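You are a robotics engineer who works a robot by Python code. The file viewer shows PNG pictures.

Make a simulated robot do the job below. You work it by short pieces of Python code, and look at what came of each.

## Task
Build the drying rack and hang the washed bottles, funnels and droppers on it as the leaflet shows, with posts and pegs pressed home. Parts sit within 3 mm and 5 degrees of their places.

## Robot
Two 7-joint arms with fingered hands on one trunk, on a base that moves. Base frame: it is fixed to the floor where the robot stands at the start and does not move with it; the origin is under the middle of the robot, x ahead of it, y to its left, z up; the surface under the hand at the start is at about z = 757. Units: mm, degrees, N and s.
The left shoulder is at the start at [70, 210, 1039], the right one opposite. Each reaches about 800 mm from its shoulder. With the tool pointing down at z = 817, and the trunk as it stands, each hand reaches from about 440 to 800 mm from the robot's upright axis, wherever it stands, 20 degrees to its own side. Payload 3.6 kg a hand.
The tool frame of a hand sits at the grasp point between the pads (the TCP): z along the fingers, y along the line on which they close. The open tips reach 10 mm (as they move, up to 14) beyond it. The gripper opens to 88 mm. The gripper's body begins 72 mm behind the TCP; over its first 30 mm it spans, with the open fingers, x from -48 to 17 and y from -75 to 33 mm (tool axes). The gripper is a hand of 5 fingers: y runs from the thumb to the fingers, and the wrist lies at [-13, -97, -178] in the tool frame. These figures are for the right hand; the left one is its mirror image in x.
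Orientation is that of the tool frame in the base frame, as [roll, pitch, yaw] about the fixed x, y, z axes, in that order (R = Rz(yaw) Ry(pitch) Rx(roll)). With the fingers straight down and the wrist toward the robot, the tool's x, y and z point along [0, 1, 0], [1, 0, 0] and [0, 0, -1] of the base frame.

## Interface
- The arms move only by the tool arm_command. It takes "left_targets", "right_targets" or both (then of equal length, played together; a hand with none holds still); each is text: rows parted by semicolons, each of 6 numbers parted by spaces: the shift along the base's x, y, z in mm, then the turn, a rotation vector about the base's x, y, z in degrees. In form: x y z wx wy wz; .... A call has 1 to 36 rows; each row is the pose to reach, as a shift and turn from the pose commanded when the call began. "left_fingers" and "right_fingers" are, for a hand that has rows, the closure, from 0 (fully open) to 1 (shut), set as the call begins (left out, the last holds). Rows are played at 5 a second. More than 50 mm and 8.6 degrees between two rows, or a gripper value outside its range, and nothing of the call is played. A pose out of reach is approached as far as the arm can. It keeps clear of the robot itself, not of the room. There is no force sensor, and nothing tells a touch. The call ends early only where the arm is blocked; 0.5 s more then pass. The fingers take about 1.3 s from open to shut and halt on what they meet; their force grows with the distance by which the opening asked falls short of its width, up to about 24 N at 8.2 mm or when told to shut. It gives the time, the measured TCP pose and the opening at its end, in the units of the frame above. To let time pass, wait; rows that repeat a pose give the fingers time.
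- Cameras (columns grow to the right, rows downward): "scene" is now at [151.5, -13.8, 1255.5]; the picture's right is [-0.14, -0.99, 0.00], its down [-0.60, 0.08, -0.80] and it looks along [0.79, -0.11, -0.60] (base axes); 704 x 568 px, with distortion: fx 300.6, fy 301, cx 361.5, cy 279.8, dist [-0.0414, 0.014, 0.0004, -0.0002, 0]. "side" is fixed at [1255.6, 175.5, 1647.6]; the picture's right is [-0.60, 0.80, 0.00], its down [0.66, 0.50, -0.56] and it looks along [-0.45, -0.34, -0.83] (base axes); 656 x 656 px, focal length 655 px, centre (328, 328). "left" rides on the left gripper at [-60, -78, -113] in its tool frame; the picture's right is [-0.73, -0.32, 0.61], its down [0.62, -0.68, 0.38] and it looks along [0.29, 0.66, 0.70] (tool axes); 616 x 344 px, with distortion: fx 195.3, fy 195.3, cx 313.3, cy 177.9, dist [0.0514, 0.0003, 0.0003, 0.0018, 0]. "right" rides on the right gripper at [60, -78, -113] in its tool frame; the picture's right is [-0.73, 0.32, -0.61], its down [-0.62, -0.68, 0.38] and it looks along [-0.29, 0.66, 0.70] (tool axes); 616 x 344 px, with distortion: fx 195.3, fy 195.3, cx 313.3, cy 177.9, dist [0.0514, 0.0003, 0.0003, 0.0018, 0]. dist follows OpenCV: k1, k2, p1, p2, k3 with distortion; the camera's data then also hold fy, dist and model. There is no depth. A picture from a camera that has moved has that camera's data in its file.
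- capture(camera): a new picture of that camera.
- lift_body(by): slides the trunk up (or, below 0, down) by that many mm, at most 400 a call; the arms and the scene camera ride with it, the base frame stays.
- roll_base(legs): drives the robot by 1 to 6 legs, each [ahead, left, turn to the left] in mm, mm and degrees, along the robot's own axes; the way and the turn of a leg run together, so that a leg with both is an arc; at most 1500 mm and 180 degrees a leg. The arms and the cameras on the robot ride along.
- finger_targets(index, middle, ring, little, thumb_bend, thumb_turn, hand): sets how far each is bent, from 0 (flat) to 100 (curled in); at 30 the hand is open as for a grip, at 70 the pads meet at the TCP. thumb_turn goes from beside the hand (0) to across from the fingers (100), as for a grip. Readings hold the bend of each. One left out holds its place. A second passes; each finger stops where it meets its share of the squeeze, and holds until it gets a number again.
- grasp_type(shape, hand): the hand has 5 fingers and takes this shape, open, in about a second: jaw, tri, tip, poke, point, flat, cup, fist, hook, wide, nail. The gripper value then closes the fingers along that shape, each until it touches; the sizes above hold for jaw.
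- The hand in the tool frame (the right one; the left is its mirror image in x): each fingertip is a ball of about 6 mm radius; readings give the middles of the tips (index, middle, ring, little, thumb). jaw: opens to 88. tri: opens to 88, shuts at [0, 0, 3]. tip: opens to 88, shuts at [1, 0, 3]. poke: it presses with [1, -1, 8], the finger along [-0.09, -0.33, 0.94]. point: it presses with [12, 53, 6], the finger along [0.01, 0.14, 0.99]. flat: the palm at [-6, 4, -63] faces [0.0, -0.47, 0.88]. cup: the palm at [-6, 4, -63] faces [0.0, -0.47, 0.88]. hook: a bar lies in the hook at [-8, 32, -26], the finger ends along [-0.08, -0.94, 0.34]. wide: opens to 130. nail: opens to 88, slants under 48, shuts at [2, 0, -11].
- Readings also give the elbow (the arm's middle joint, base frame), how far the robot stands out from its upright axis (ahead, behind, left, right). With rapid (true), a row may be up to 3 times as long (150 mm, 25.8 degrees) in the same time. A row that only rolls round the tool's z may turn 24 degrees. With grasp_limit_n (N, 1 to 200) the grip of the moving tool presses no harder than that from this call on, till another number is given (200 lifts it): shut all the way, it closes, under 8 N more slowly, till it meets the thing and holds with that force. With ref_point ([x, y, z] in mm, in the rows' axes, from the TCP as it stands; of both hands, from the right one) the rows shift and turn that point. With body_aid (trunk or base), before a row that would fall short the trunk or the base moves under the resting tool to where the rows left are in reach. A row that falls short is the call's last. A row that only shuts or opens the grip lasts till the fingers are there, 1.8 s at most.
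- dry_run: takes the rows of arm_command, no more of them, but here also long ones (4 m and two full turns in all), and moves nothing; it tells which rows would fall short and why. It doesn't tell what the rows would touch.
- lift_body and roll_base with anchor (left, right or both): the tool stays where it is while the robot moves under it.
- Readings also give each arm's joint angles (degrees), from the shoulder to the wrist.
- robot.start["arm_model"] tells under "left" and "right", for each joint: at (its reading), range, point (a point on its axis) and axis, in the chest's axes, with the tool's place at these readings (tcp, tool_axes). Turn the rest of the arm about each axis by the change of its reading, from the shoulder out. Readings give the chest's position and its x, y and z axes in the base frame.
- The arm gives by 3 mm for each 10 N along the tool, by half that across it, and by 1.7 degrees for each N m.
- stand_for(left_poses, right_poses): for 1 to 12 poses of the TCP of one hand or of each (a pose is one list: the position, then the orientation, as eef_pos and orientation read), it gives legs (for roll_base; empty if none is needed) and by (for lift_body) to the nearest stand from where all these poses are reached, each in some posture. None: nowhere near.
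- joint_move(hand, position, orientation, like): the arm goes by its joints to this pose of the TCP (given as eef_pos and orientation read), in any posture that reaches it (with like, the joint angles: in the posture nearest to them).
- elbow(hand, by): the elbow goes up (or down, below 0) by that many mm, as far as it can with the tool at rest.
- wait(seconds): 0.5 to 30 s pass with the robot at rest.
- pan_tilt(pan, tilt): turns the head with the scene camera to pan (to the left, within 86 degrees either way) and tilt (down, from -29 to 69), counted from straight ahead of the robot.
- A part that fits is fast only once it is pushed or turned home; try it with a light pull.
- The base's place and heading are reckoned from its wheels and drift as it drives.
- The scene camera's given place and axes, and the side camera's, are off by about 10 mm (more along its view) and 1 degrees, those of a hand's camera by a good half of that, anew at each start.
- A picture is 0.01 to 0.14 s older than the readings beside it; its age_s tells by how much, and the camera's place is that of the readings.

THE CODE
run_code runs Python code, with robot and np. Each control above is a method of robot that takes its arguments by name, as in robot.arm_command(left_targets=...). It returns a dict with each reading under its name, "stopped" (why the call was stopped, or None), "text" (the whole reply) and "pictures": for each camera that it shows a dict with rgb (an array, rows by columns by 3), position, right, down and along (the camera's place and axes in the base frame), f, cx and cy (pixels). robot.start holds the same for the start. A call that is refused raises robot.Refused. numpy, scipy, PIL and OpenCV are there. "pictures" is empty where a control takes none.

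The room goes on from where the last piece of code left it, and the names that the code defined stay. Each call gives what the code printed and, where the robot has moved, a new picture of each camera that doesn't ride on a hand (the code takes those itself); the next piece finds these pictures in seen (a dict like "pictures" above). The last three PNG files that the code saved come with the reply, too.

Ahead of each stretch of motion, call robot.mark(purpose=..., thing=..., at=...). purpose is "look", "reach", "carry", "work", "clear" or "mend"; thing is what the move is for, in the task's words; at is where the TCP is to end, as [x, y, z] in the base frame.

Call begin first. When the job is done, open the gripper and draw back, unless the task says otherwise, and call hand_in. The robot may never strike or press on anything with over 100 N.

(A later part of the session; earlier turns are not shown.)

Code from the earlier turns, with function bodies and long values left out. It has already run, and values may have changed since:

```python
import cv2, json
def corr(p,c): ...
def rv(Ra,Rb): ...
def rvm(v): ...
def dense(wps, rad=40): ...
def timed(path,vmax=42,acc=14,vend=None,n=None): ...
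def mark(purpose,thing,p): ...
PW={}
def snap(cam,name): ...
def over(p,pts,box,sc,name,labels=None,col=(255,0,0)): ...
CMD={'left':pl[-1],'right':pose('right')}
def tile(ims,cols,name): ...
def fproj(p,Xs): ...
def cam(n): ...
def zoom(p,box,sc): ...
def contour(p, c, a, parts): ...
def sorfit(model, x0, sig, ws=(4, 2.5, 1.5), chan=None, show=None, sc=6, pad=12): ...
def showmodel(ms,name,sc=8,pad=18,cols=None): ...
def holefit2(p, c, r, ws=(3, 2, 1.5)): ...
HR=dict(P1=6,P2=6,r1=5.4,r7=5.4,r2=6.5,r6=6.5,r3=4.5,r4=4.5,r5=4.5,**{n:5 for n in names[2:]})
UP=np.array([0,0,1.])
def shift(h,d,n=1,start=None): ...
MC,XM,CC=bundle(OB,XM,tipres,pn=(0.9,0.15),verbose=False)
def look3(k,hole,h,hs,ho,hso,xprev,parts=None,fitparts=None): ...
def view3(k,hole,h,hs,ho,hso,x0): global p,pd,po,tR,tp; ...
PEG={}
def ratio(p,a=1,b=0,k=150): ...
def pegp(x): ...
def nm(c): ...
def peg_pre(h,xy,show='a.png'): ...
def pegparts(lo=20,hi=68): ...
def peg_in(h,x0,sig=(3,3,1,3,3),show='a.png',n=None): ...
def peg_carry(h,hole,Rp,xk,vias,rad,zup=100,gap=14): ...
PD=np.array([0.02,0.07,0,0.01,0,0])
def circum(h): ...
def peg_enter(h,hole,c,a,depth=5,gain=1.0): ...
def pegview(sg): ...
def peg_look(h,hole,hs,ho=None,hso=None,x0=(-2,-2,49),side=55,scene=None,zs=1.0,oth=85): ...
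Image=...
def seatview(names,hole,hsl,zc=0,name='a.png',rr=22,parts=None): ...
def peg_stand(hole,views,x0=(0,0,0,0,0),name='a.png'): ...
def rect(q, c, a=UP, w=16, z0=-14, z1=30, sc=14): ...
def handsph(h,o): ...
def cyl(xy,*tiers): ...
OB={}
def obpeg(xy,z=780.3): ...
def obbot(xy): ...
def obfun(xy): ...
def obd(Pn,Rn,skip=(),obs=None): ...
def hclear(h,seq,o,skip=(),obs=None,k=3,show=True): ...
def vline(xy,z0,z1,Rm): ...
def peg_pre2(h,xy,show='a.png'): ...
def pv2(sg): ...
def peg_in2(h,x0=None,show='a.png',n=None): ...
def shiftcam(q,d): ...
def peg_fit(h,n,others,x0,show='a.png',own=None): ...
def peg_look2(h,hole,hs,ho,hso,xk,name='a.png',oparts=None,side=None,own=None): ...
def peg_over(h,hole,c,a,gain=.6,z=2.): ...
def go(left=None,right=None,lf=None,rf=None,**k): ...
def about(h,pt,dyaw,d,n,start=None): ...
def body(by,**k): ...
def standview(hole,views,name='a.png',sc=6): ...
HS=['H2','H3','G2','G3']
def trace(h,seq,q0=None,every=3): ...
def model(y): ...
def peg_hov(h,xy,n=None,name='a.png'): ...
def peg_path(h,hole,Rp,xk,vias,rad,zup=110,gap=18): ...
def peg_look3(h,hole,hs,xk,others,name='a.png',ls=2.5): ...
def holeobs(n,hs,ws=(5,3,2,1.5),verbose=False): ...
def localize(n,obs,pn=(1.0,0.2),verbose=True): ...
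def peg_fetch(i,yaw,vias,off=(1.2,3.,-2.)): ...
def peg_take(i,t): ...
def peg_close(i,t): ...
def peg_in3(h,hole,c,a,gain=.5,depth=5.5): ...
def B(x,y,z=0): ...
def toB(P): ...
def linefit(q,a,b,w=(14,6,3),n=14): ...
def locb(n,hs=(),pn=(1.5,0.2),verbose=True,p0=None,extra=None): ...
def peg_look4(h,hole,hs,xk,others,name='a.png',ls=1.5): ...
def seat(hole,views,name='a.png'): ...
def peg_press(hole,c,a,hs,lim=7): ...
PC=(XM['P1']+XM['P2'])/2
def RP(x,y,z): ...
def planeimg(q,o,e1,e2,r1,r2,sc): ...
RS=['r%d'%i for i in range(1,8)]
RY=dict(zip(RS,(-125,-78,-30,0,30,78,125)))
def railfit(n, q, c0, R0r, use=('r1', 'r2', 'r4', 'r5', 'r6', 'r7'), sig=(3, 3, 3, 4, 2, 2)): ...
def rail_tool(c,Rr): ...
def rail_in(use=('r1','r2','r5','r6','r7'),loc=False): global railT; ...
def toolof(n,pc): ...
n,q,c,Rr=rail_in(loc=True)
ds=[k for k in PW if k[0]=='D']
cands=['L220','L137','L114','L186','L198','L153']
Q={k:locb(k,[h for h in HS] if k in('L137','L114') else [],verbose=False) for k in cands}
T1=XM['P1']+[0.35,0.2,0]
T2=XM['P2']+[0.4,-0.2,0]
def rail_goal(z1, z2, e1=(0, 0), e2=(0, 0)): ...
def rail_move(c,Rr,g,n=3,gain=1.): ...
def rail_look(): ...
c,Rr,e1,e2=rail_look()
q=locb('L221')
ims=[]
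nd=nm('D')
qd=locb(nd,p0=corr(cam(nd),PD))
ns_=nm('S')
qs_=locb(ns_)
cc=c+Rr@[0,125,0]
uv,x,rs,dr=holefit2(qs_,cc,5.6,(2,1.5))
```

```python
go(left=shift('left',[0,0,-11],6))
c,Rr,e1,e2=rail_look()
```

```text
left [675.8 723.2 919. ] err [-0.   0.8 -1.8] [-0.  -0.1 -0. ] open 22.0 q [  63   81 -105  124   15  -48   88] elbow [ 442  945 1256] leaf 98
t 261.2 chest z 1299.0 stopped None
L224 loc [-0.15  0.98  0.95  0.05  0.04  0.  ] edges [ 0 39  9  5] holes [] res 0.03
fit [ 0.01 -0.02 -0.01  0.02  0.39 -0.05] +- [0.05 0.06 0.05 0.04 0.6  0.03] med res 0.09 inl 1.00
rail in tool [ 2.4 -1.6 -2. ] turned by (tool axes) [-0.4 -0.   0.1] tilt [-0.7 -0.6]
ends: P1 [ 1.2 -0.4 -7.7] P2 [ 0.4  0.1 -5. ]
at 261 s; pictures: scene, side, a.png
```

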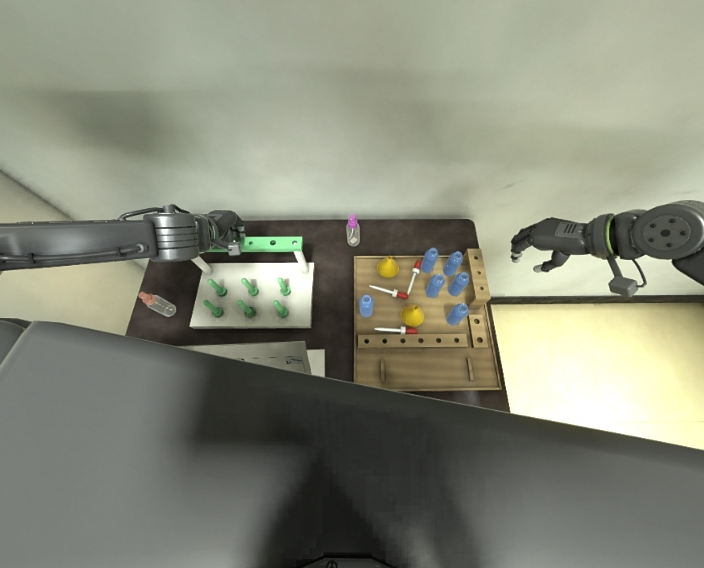

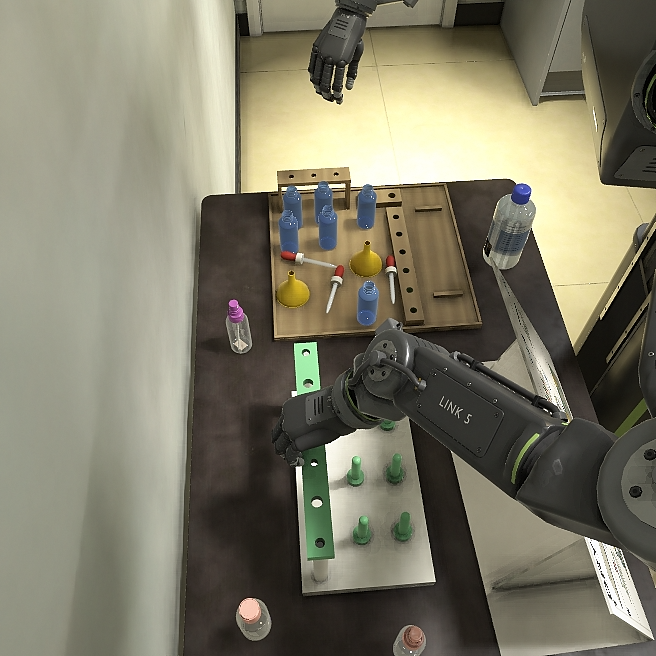

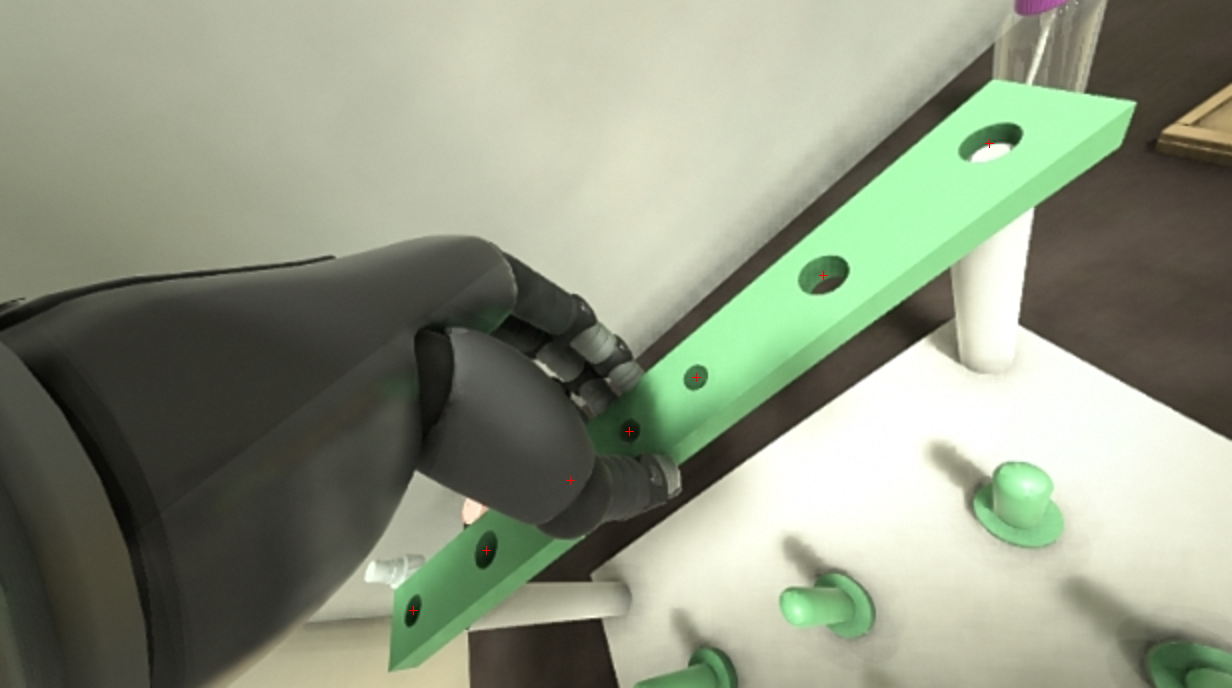

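```python
s=rail_move(c,Rr,rail_goal(-18,-18),n=5);go(left=s)
c,Rr,e1,e2=rail_look()
print(list(PW)[:16])
Image.fromarray(zoom({'rgb':robot.start['pictures']['scene']['rgb']},(0,0,704,568),2)).save('b.png')
```

```text
left [675.7 724.2 906.5] err [ 0.5  1.5 -2.8] [ 0.1 -0.2  0.2] open 22.0 q [  62   80 -105  122   14  -47   90] elbow [ 445  942 1252] leaf 94
t 262.8 chest z 1299.0 stopped None
L225 loc [-0.37 -0.42  1.44 -0.1   0.05 -0.01] edges [ 0 38  9  5] holes [] res 0.04
fit [-0.05 -0.06 -0.03  0.23 -0.42 -0.09] +- [0.06 0.06 0.06 0.05 0.66 0.04] med res 0.13 inl 0.88
rail in tool [ 2.5 -1.5 -2. ] turned by (tool axes) [ 0.4 -0.2  0.1] tilt [0.4 0.1]
ends: P1 [  0.   -0.1 -18.2] P2 [ -0.4   0.4 -18.4]
['D0', 'S0', 'R0', 'L0', 'R1', 'L1', 'S1', 'D1', 'R2', 'L2', 'S3', 'L3', 'R3', 'D3', 'S4', 'L4']
at 263 s; pictures: scene, side, a.png, b.png
```

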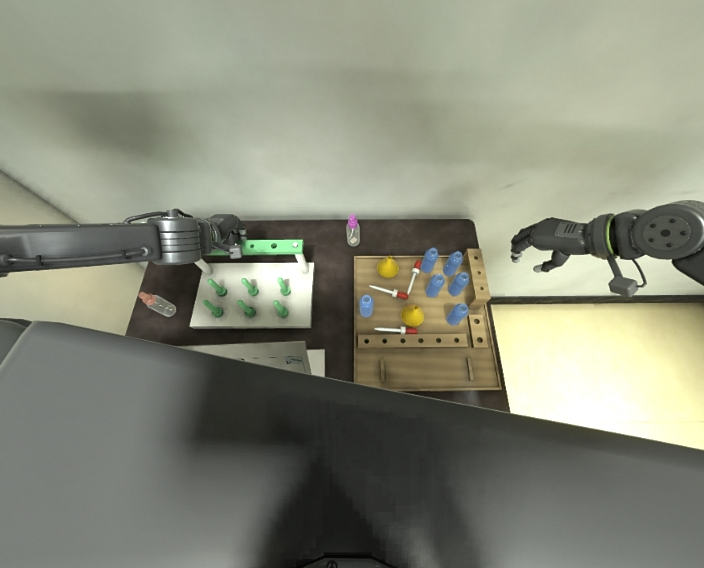

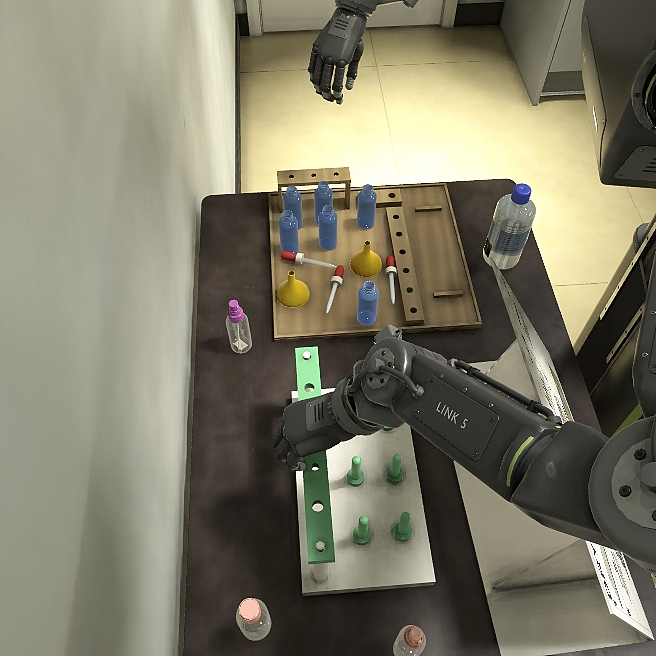

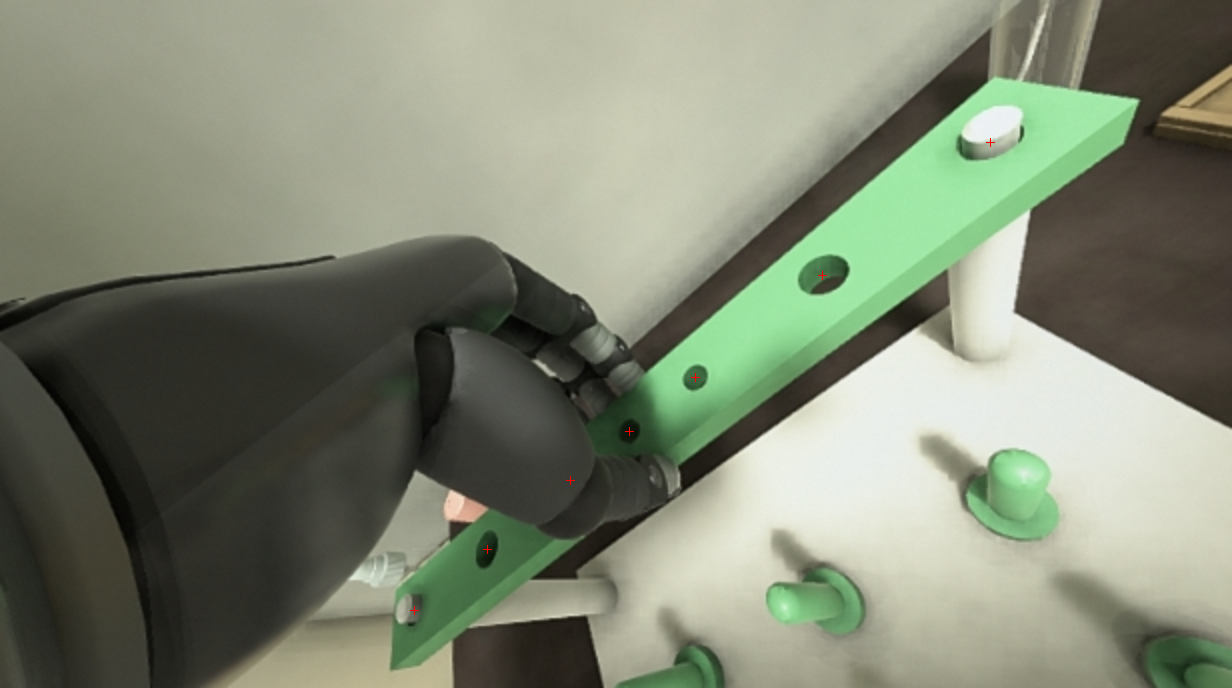

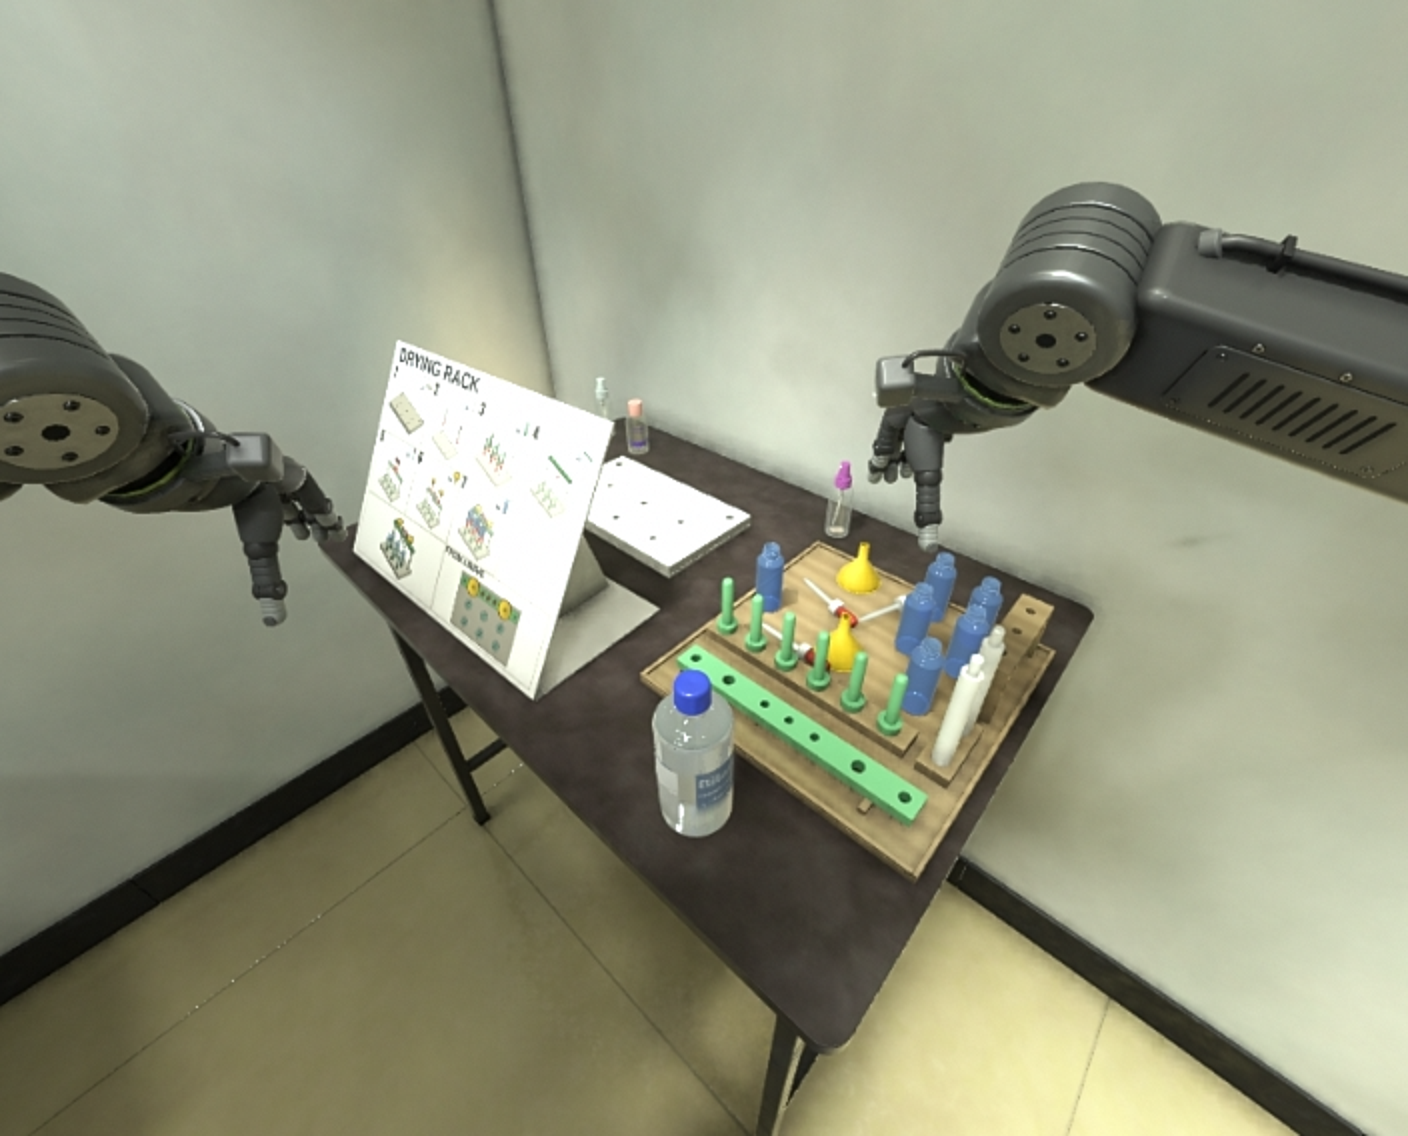

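```python
o=np.array([288,535,760.]);e1_=np.array([-12,425,0.]);e2_=np.array([149,4,263.]);e1_/=np.linalg.norm(e1_);e2_/=np.linalg.norm(e2_)
for k,f in(('L1','a.png'),('L2','b.png')):
    q=cam(k);sc=3.5
    u=np.arange(440*sc,-15*sc,-1)/sc;v=np.arange(315*sc,-10*sc,-1)/sc;U,V=np.meshgrid(u,v)
    uv=fproj(q,(o+U[...,None]*e1_+V[...,None]*e2_).reshape(-1,3)).astype(np.float32)
    Image.fromarray(cv2.remap(q['rgb'],uv[:,0].reshape(U.shape),uv[:,1].reshape(U.shape),cv2.INTER_CUBIC)).save(f);print(k,q['position'])
```

```text
L1 [ 159.2  475.5 1385.8]
L2 [ 175.1  325.7 1227.1]
at 263 s; pictures: a.png, b.png
```

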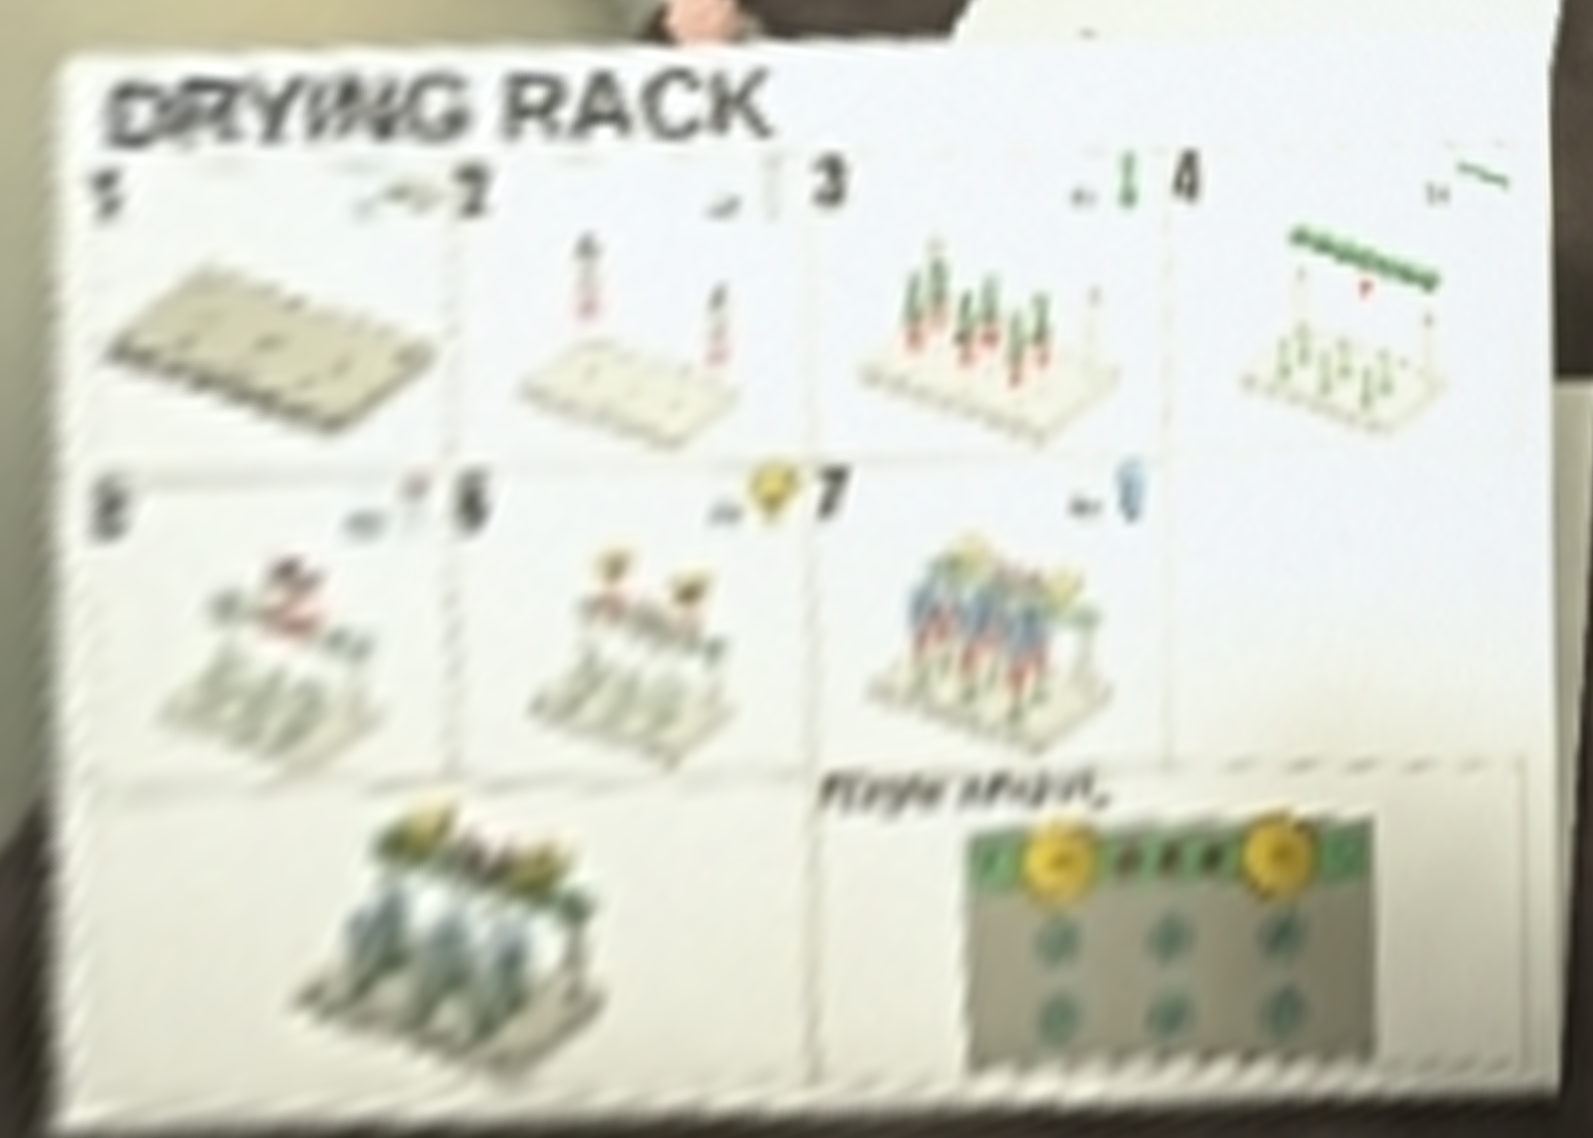

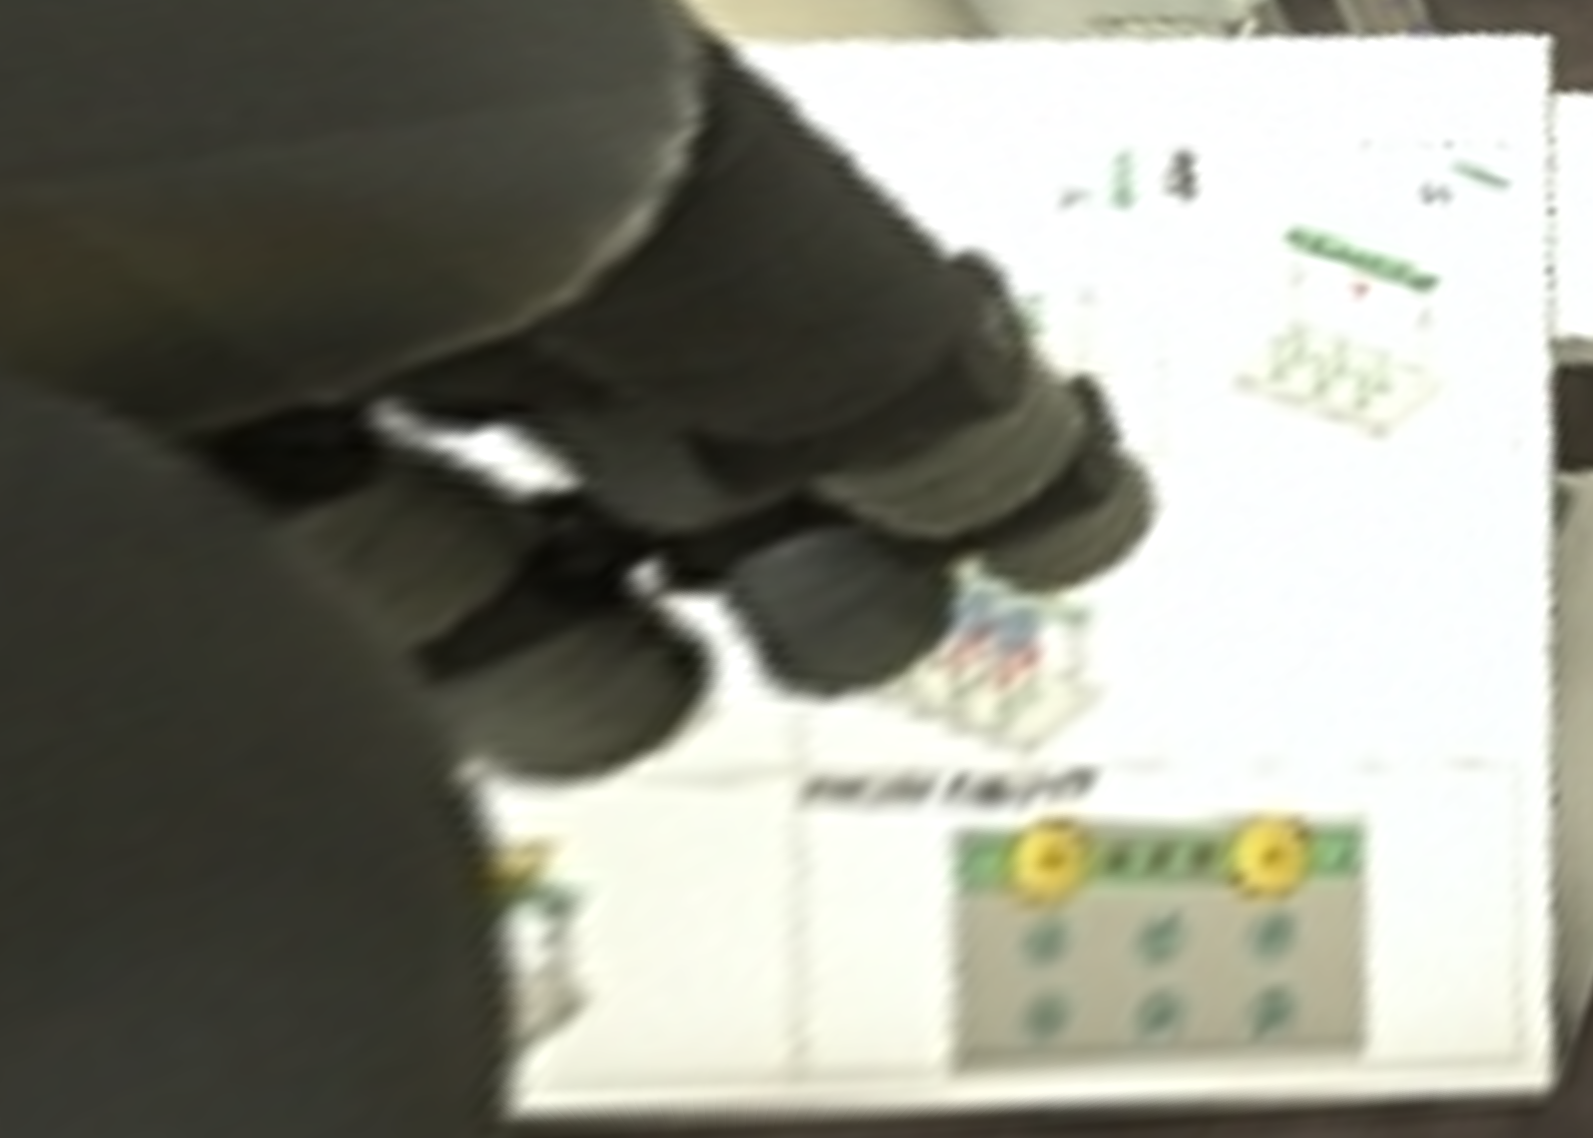

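```python
go(left=shift('left',[0,0,-6],3))
c,Rr,e1,e2=rail_look()
mark('clear','rail',CMD['left'][0]+[0,0,5])
s=shift('left',[0,0,5],2);go(left=s+[s[-1]]*4,lf=0.45)
def railfit(n,q,c0,R0r,use=('r1','r2','r4','r5','r6','r7'),sig=(3,3,3,4,2,2)):
    x=np.zeros(6)
    def pr(x): return c0+R0r@x[:3],R0r@rvm(x[3:6])
    def model(x):
        c,Rr=pr(x);ms=[(q,c+Rr[:,1]*RY[k],Rr[:,2],[('c',0,{125:5.6,78:6.6}.get(abs(RY[k]),4.4),0,337.5,16)]) for k in use];return ms
    x,_=sorfit(model,x,sig,ws=(6,4,2.5,1.5));return pr(x)
n=nm('L');snap('left',n);q=locb(n);c,Rr=railfit(n,q,c,Rr,use=('r2','r4','r5','r6'));print(c,c+Rr@[0,125,-12]-T1,c+Rr@[0,-125,-12]-T2,Rr[:2,2]*57.3)
over(q,np.array([c+Rr[:,1]*y for y in RY.values()]),(0,0,616,344),2,'a.png')
```

```text
left [676.1 722.8 904.3] err [0.9 0.1 1. ] [ 0.1 -0.4  0.2] open 22.5 q [  61   80 -105  122   14  -47   90] elbow [ 446  945 1253] leaf 93
t 263.6 chest z 1299.0 stopped None
L226 loc [ 0.21  0.4   0.27  0.06 -0.01  0.07] edges [ 0 39  9  5] holes [] res 0.04
fit [ 0.11 -0.1   0.81 -0.19 -0.26 -0.08] +- [0.05 0.06 0.06 0.05 0.65 0.04] med res 0.12 inl 0.89
rail in tool [ 2.6 -1.6 -2.8] turned by (tool axes) [0.3 0.2 0.1] tilt [ 0.5 -0.1]
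ends: P1 [ -0.2  -0.2 -19.2] P2 [ -0.4   0.3 -18.7]
left [675.  724.  905.6] err [-0.1  1.4 -2.7] [ 0.  -0.1  0.1] open 47.4 q [  61   80 -105  122   14  -47   90] elbow [ 446  942 1254] leaf 93
t 265.0 chest z 1299.0 stopped None
L227 loc [-0.08 -0.31  0.21 -0.03  0.   -0.04] edges [ 0 29  9  5] holes [] res 0.05
fit [ 0.16  0.22  0.09 -0.07  1.    0.02] +- [0.09 0.05 0.11 0.1  0.75 0.08] med res 0.07 inl 1.00
[673.6 727.  907.5] [ -0.1  -0.4 -19.2] [ -0.4   0.1 -18.5] [-0.5 -0.2]
at 265 s; pictures: scene, side, a.png
```

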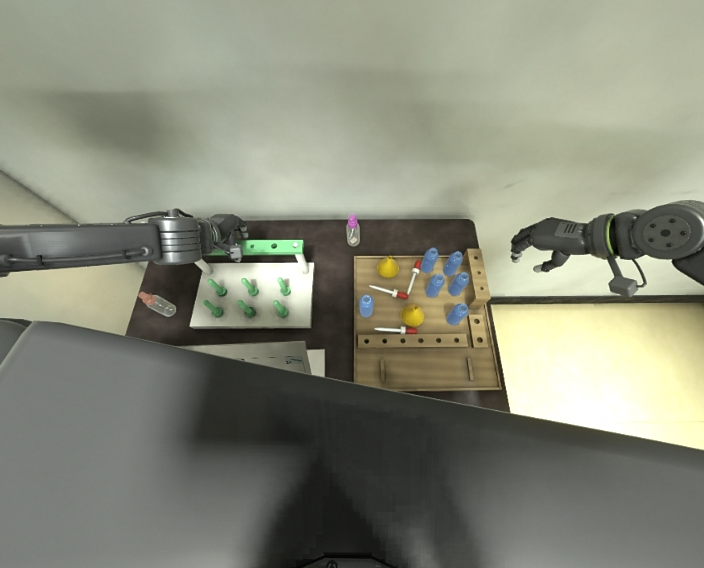

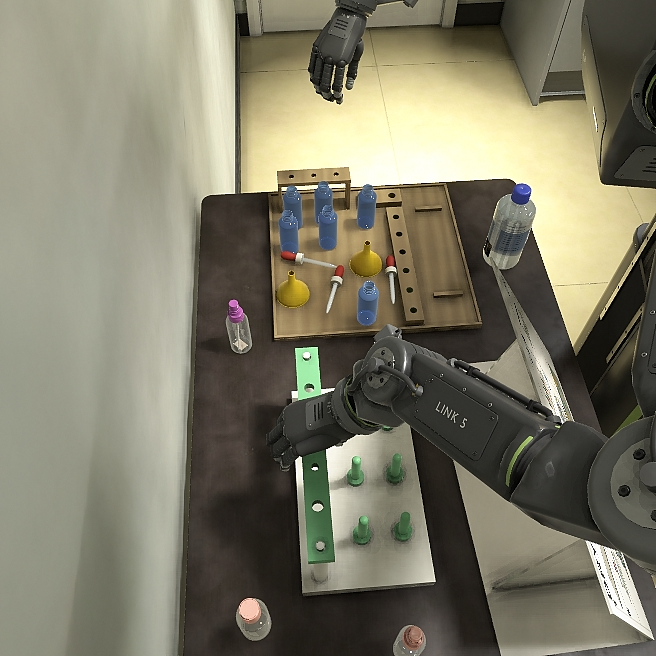

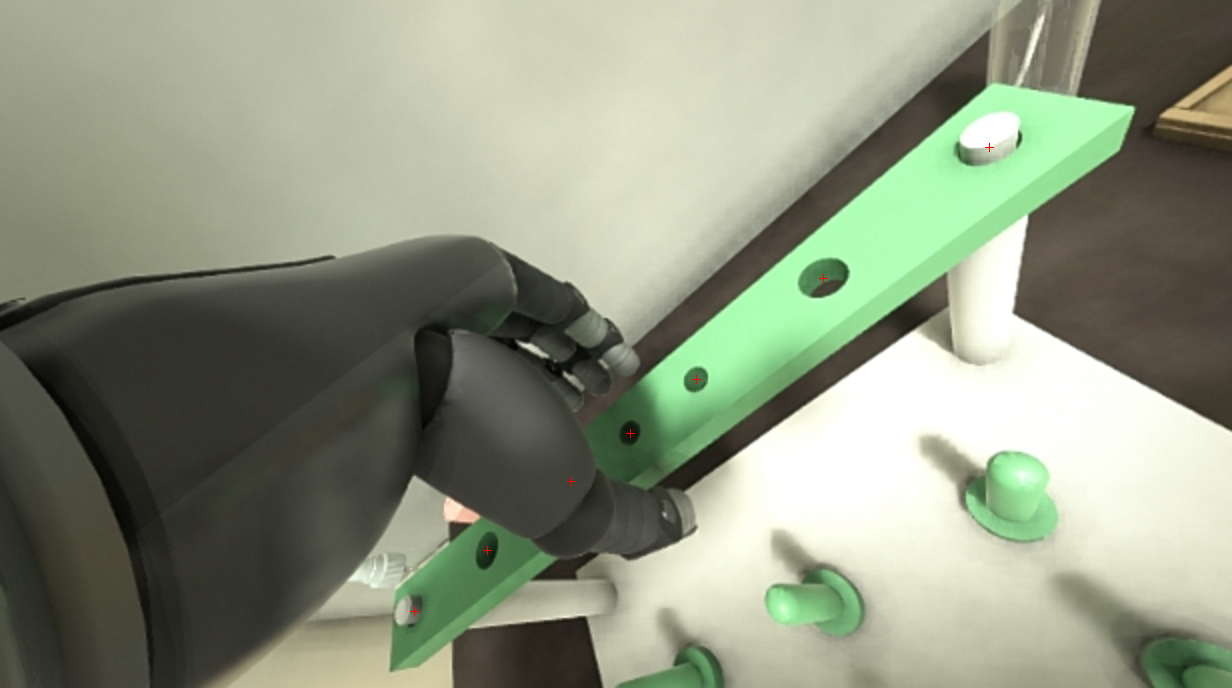

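```python
RAILC=c.copy()
for k,y in(('F1',78),('D1',30),('D2',0),('D3',-30),('F2',-78)): XM[k]=np.r_[(c+Rr[:,1]*y)[:2],907.5];HR[k]=6.6 if k[0]=='F' else 4.4
OB['rail']=sum([cyl((c+Rr[:,1]*y)[:2],(16,895.5,907.5)) for y in np.arange(-126,127,9)],[])
for k in PW:
    p=PW[k]
    if p.get('cam') in('left','right') and int(''.join(ch for ch in k if ch.isdigit()) or 0)>100 and p['position'][1]<560 and p['position'][0]<640 and k[0] in'LR' and p['position'][1]<540: print(k,p['position'].round(),end=' | ')
QT={}
for k in['L184','L196','L171','L150']:
    ob=holeobs(k,RS);QT[k]=localize(k,ob)
    print([o[3] for o in ob])
nR=nm('R');snap('right',nR);Image.fromarray(zoom(PW[nR],(100,20,360,230),6)).save('b.png')
tile([planeimg(QT[k],np.array([528,380,775.]),np.array([0,1.,0]),np.array([-1.,0,0]),(-70,70),(-30,25),10) for k in['L184','L171']],1,'a.png')
```

```text
R104 [453. 368. 917.] | R105 [453. 368. 918.] | R106 [453. 368. 918.] | L150 [537. 413. 985.] | R151 [ 497.  123. 1102.] | L152 [537. 407. 917.] | R155 [ 497.  124. 1102.] | L171 [539. 448. 985.] | L172 [539. 446. 916.] | L173 [541. 450. 914.] | L184 [537. 491. 985.] | L185 [540. 490. 916.] | L196 [533. 535. 984.] | L197 [531. 536. 915.] | L215 [511. 373. 956.] | L216 [510. 371. 896.] | L217 [510. 373. 898.] | L218 [511. 372. 932.] | L219 [511. 372. 932.] | L184 loc [-0.1  -0.35  0.37 -0.04  0.01  0.04] res [0.13 0.12]
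['r6', 'r7']
L196 loc [-0.05 -0.34  0.09 -0.06  0.    0.  ] res [0.04 0.03]
['r6', 'r7']
L171 loc [ 0.46  0.16  0.48  0.04 -0.06  0.02] res [0.01 0.1  0.04 0.08]
['r4', 'r5', 'r6', 'r7']
L150 loc [ 0.02 -0.71 -0.08 -0.06  0.01  0.1 ] res [0.02 0.02 0.06 0.11 0.05]
['r3', 'r4', 'r5', 'r6', 'r7']
at 265 s; pictures: b.png, a.png
```

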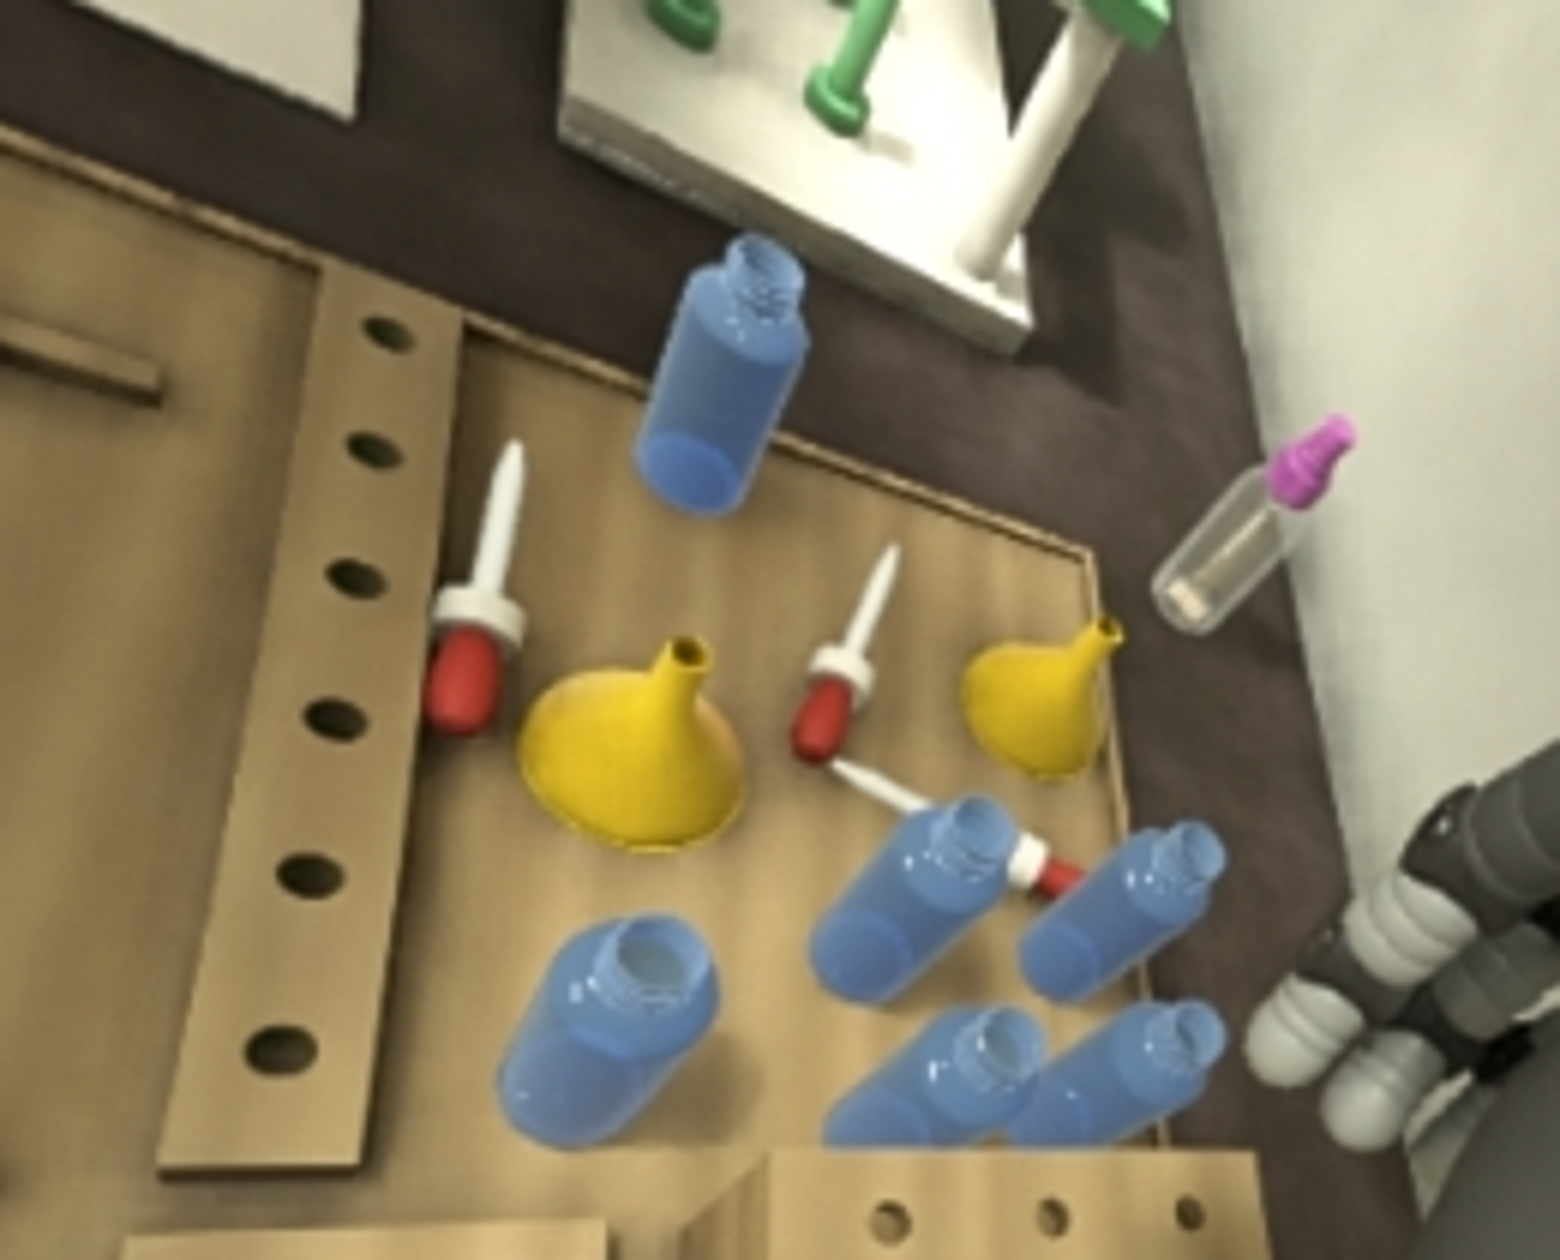

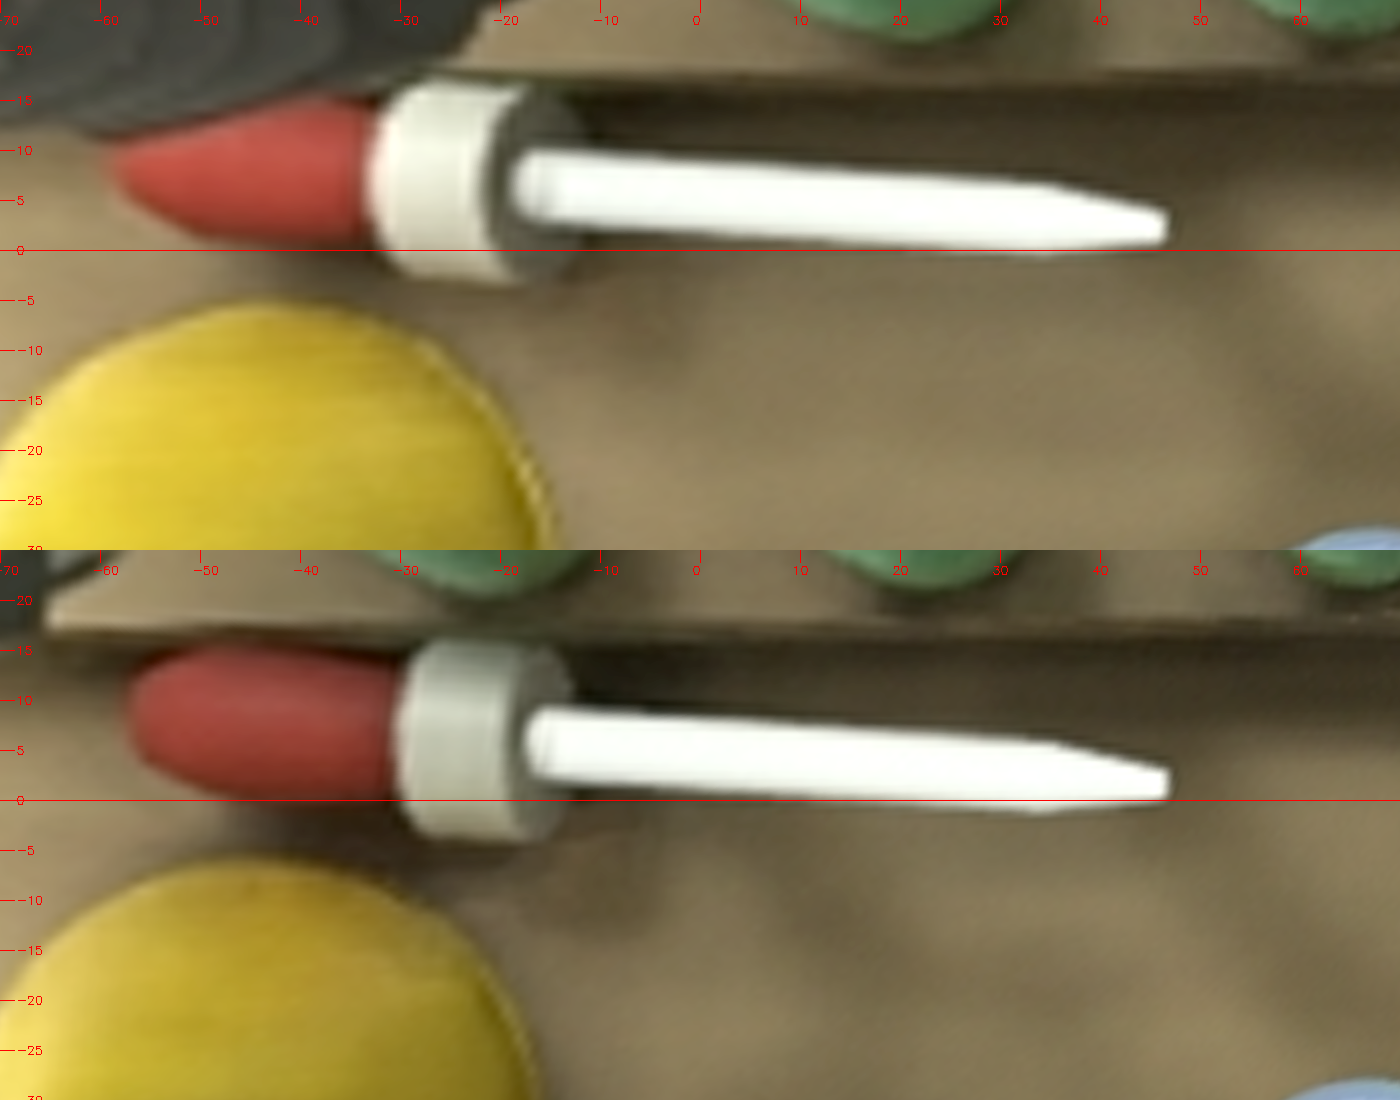

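```python
HK={('k%dh'%i):np.r_[PEG[i],778.5] for i in range(1,7)}
for k,v in HK.items(): XM[k]=v;HR[k]=5.3
for i in(1,2,3): HR.setdefault('s%d'%i,4.4)
ob=holeobs(nR,list(HK),verbose=True);qR=localize(nR,ob)
nS=nm('S');snap('scene',nS);ob=holeobs(nS,list(HK),ws=(2,1.5),verbose=True);qS=localize(nS,ob)
nD=nm('D');snap('side',nD);qD=corr(cam(nD),PD)
for k in['L215','L216']: QT[k]=localize(k,holeobs(k,RS))
def dirv(az,el): return np.array([np.cos(np.radians(az))*np.cos(np.radians(el)),np.sin(np.radians(az))*np.cos(np.radians(el)),np.sin(np.radians(el))])
def dparts(rt=3.5,L=62): return [('s',-46,rt,-10,rt,10),('s',-L+1.5,1.7,-L+10,3.2,3),('s',2,10,8,10,3),('s',14,7,26,7,4)]
def model(x):
    a=dirv(x[3],x[4]);return [(q,x[:3],a,dparts(x[5],x[6])+([('c',0,10,-60,60,7)] if (q['position']-x[:3])@a<0 else [('c',10,10,-60,60,7)])) for q in(QT['L171'],QT['L184'],QT['L150'],qR,qS)]
x,_=sorfit(model,[522,364,775,-93.5,4,3.5,62],[3,3,3,3,3,.5,2],ws=(4,2.5,1.5,1.5));showmodel(model(x),'a.png',sc=5,pad=22,cols=3)
DR={'d1':(x[:3].copy(),dirv(x[3],x[4]))};print(x[:3]-62*DR['d1'][1])
```

```text
R228 ['k1h', 'k2h', 'k3h', 'k4h', 'k5h', 'k6h']
R228 loc [-0.41 -0.92  1.12 -0.02 -0.05  0.04] res [0.17 0.18 0.17 0.1  0.23 0.09]
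S229 ['k1h', 'k2h', 'k3h', 'k4h', 'k5h', 'k6h']
S229 loc [ 0.02  0.08  0.28  0.01  0.03 -0.05] res [0.15 0.04 0.06 0.13 0.1  0.13]
L215 loc [ 0.26 -0.66 -0.67 -0.    0.03  0.  ] res [0.07 0.02 0.1  0.1  0.04]
L216 loc [ 1.76 -1.91 -0.69 -0.05 -0.05  0.07] res [0.04 0.04 0.11 0.09 0.03]
fit [522.12 363.71 772.84 -93.66   2.28   3.43  62.15] +- [0.04 0.13 0.23 0.07 0.62 0.04 0.42] med res 0.56 inl 0.55
[526.1 425.5 770.4]
at 265 s; pictures: none, as the robot has not moved
```

```python
def showm(ms,name,size=480,pad=14,cols=4):
    ims=[]
    for p_,c,a,parts in ms:
        uv,nn=contour(p_,c,a,parts);lo=np.floor(uv.min(0)-pad).astype(int);hi=np.ceil(uv.max(0)+pad).astype(int);sc=size/max(hi-lo);im=zoom(p_,(lo[0],lo[1],hi[0],hi[1]),sc).copy()
        for u in uv: cv2.circle(im,tuple(int(round(v)) for v in (u-lo+.5)*sc-.5),1,(0,0,255),-1)
        ims.append(im)
    tile(ims,min(cols,len(ims)),name)
m=model(x);m+=[(qD,)+m[0][1:],(CC['D0'],)+m[0][1:],(QT['L215'],)+m[0][1:]]
showm(m,'a.png')
```

```text
at 265 s; pictures: a.png
```

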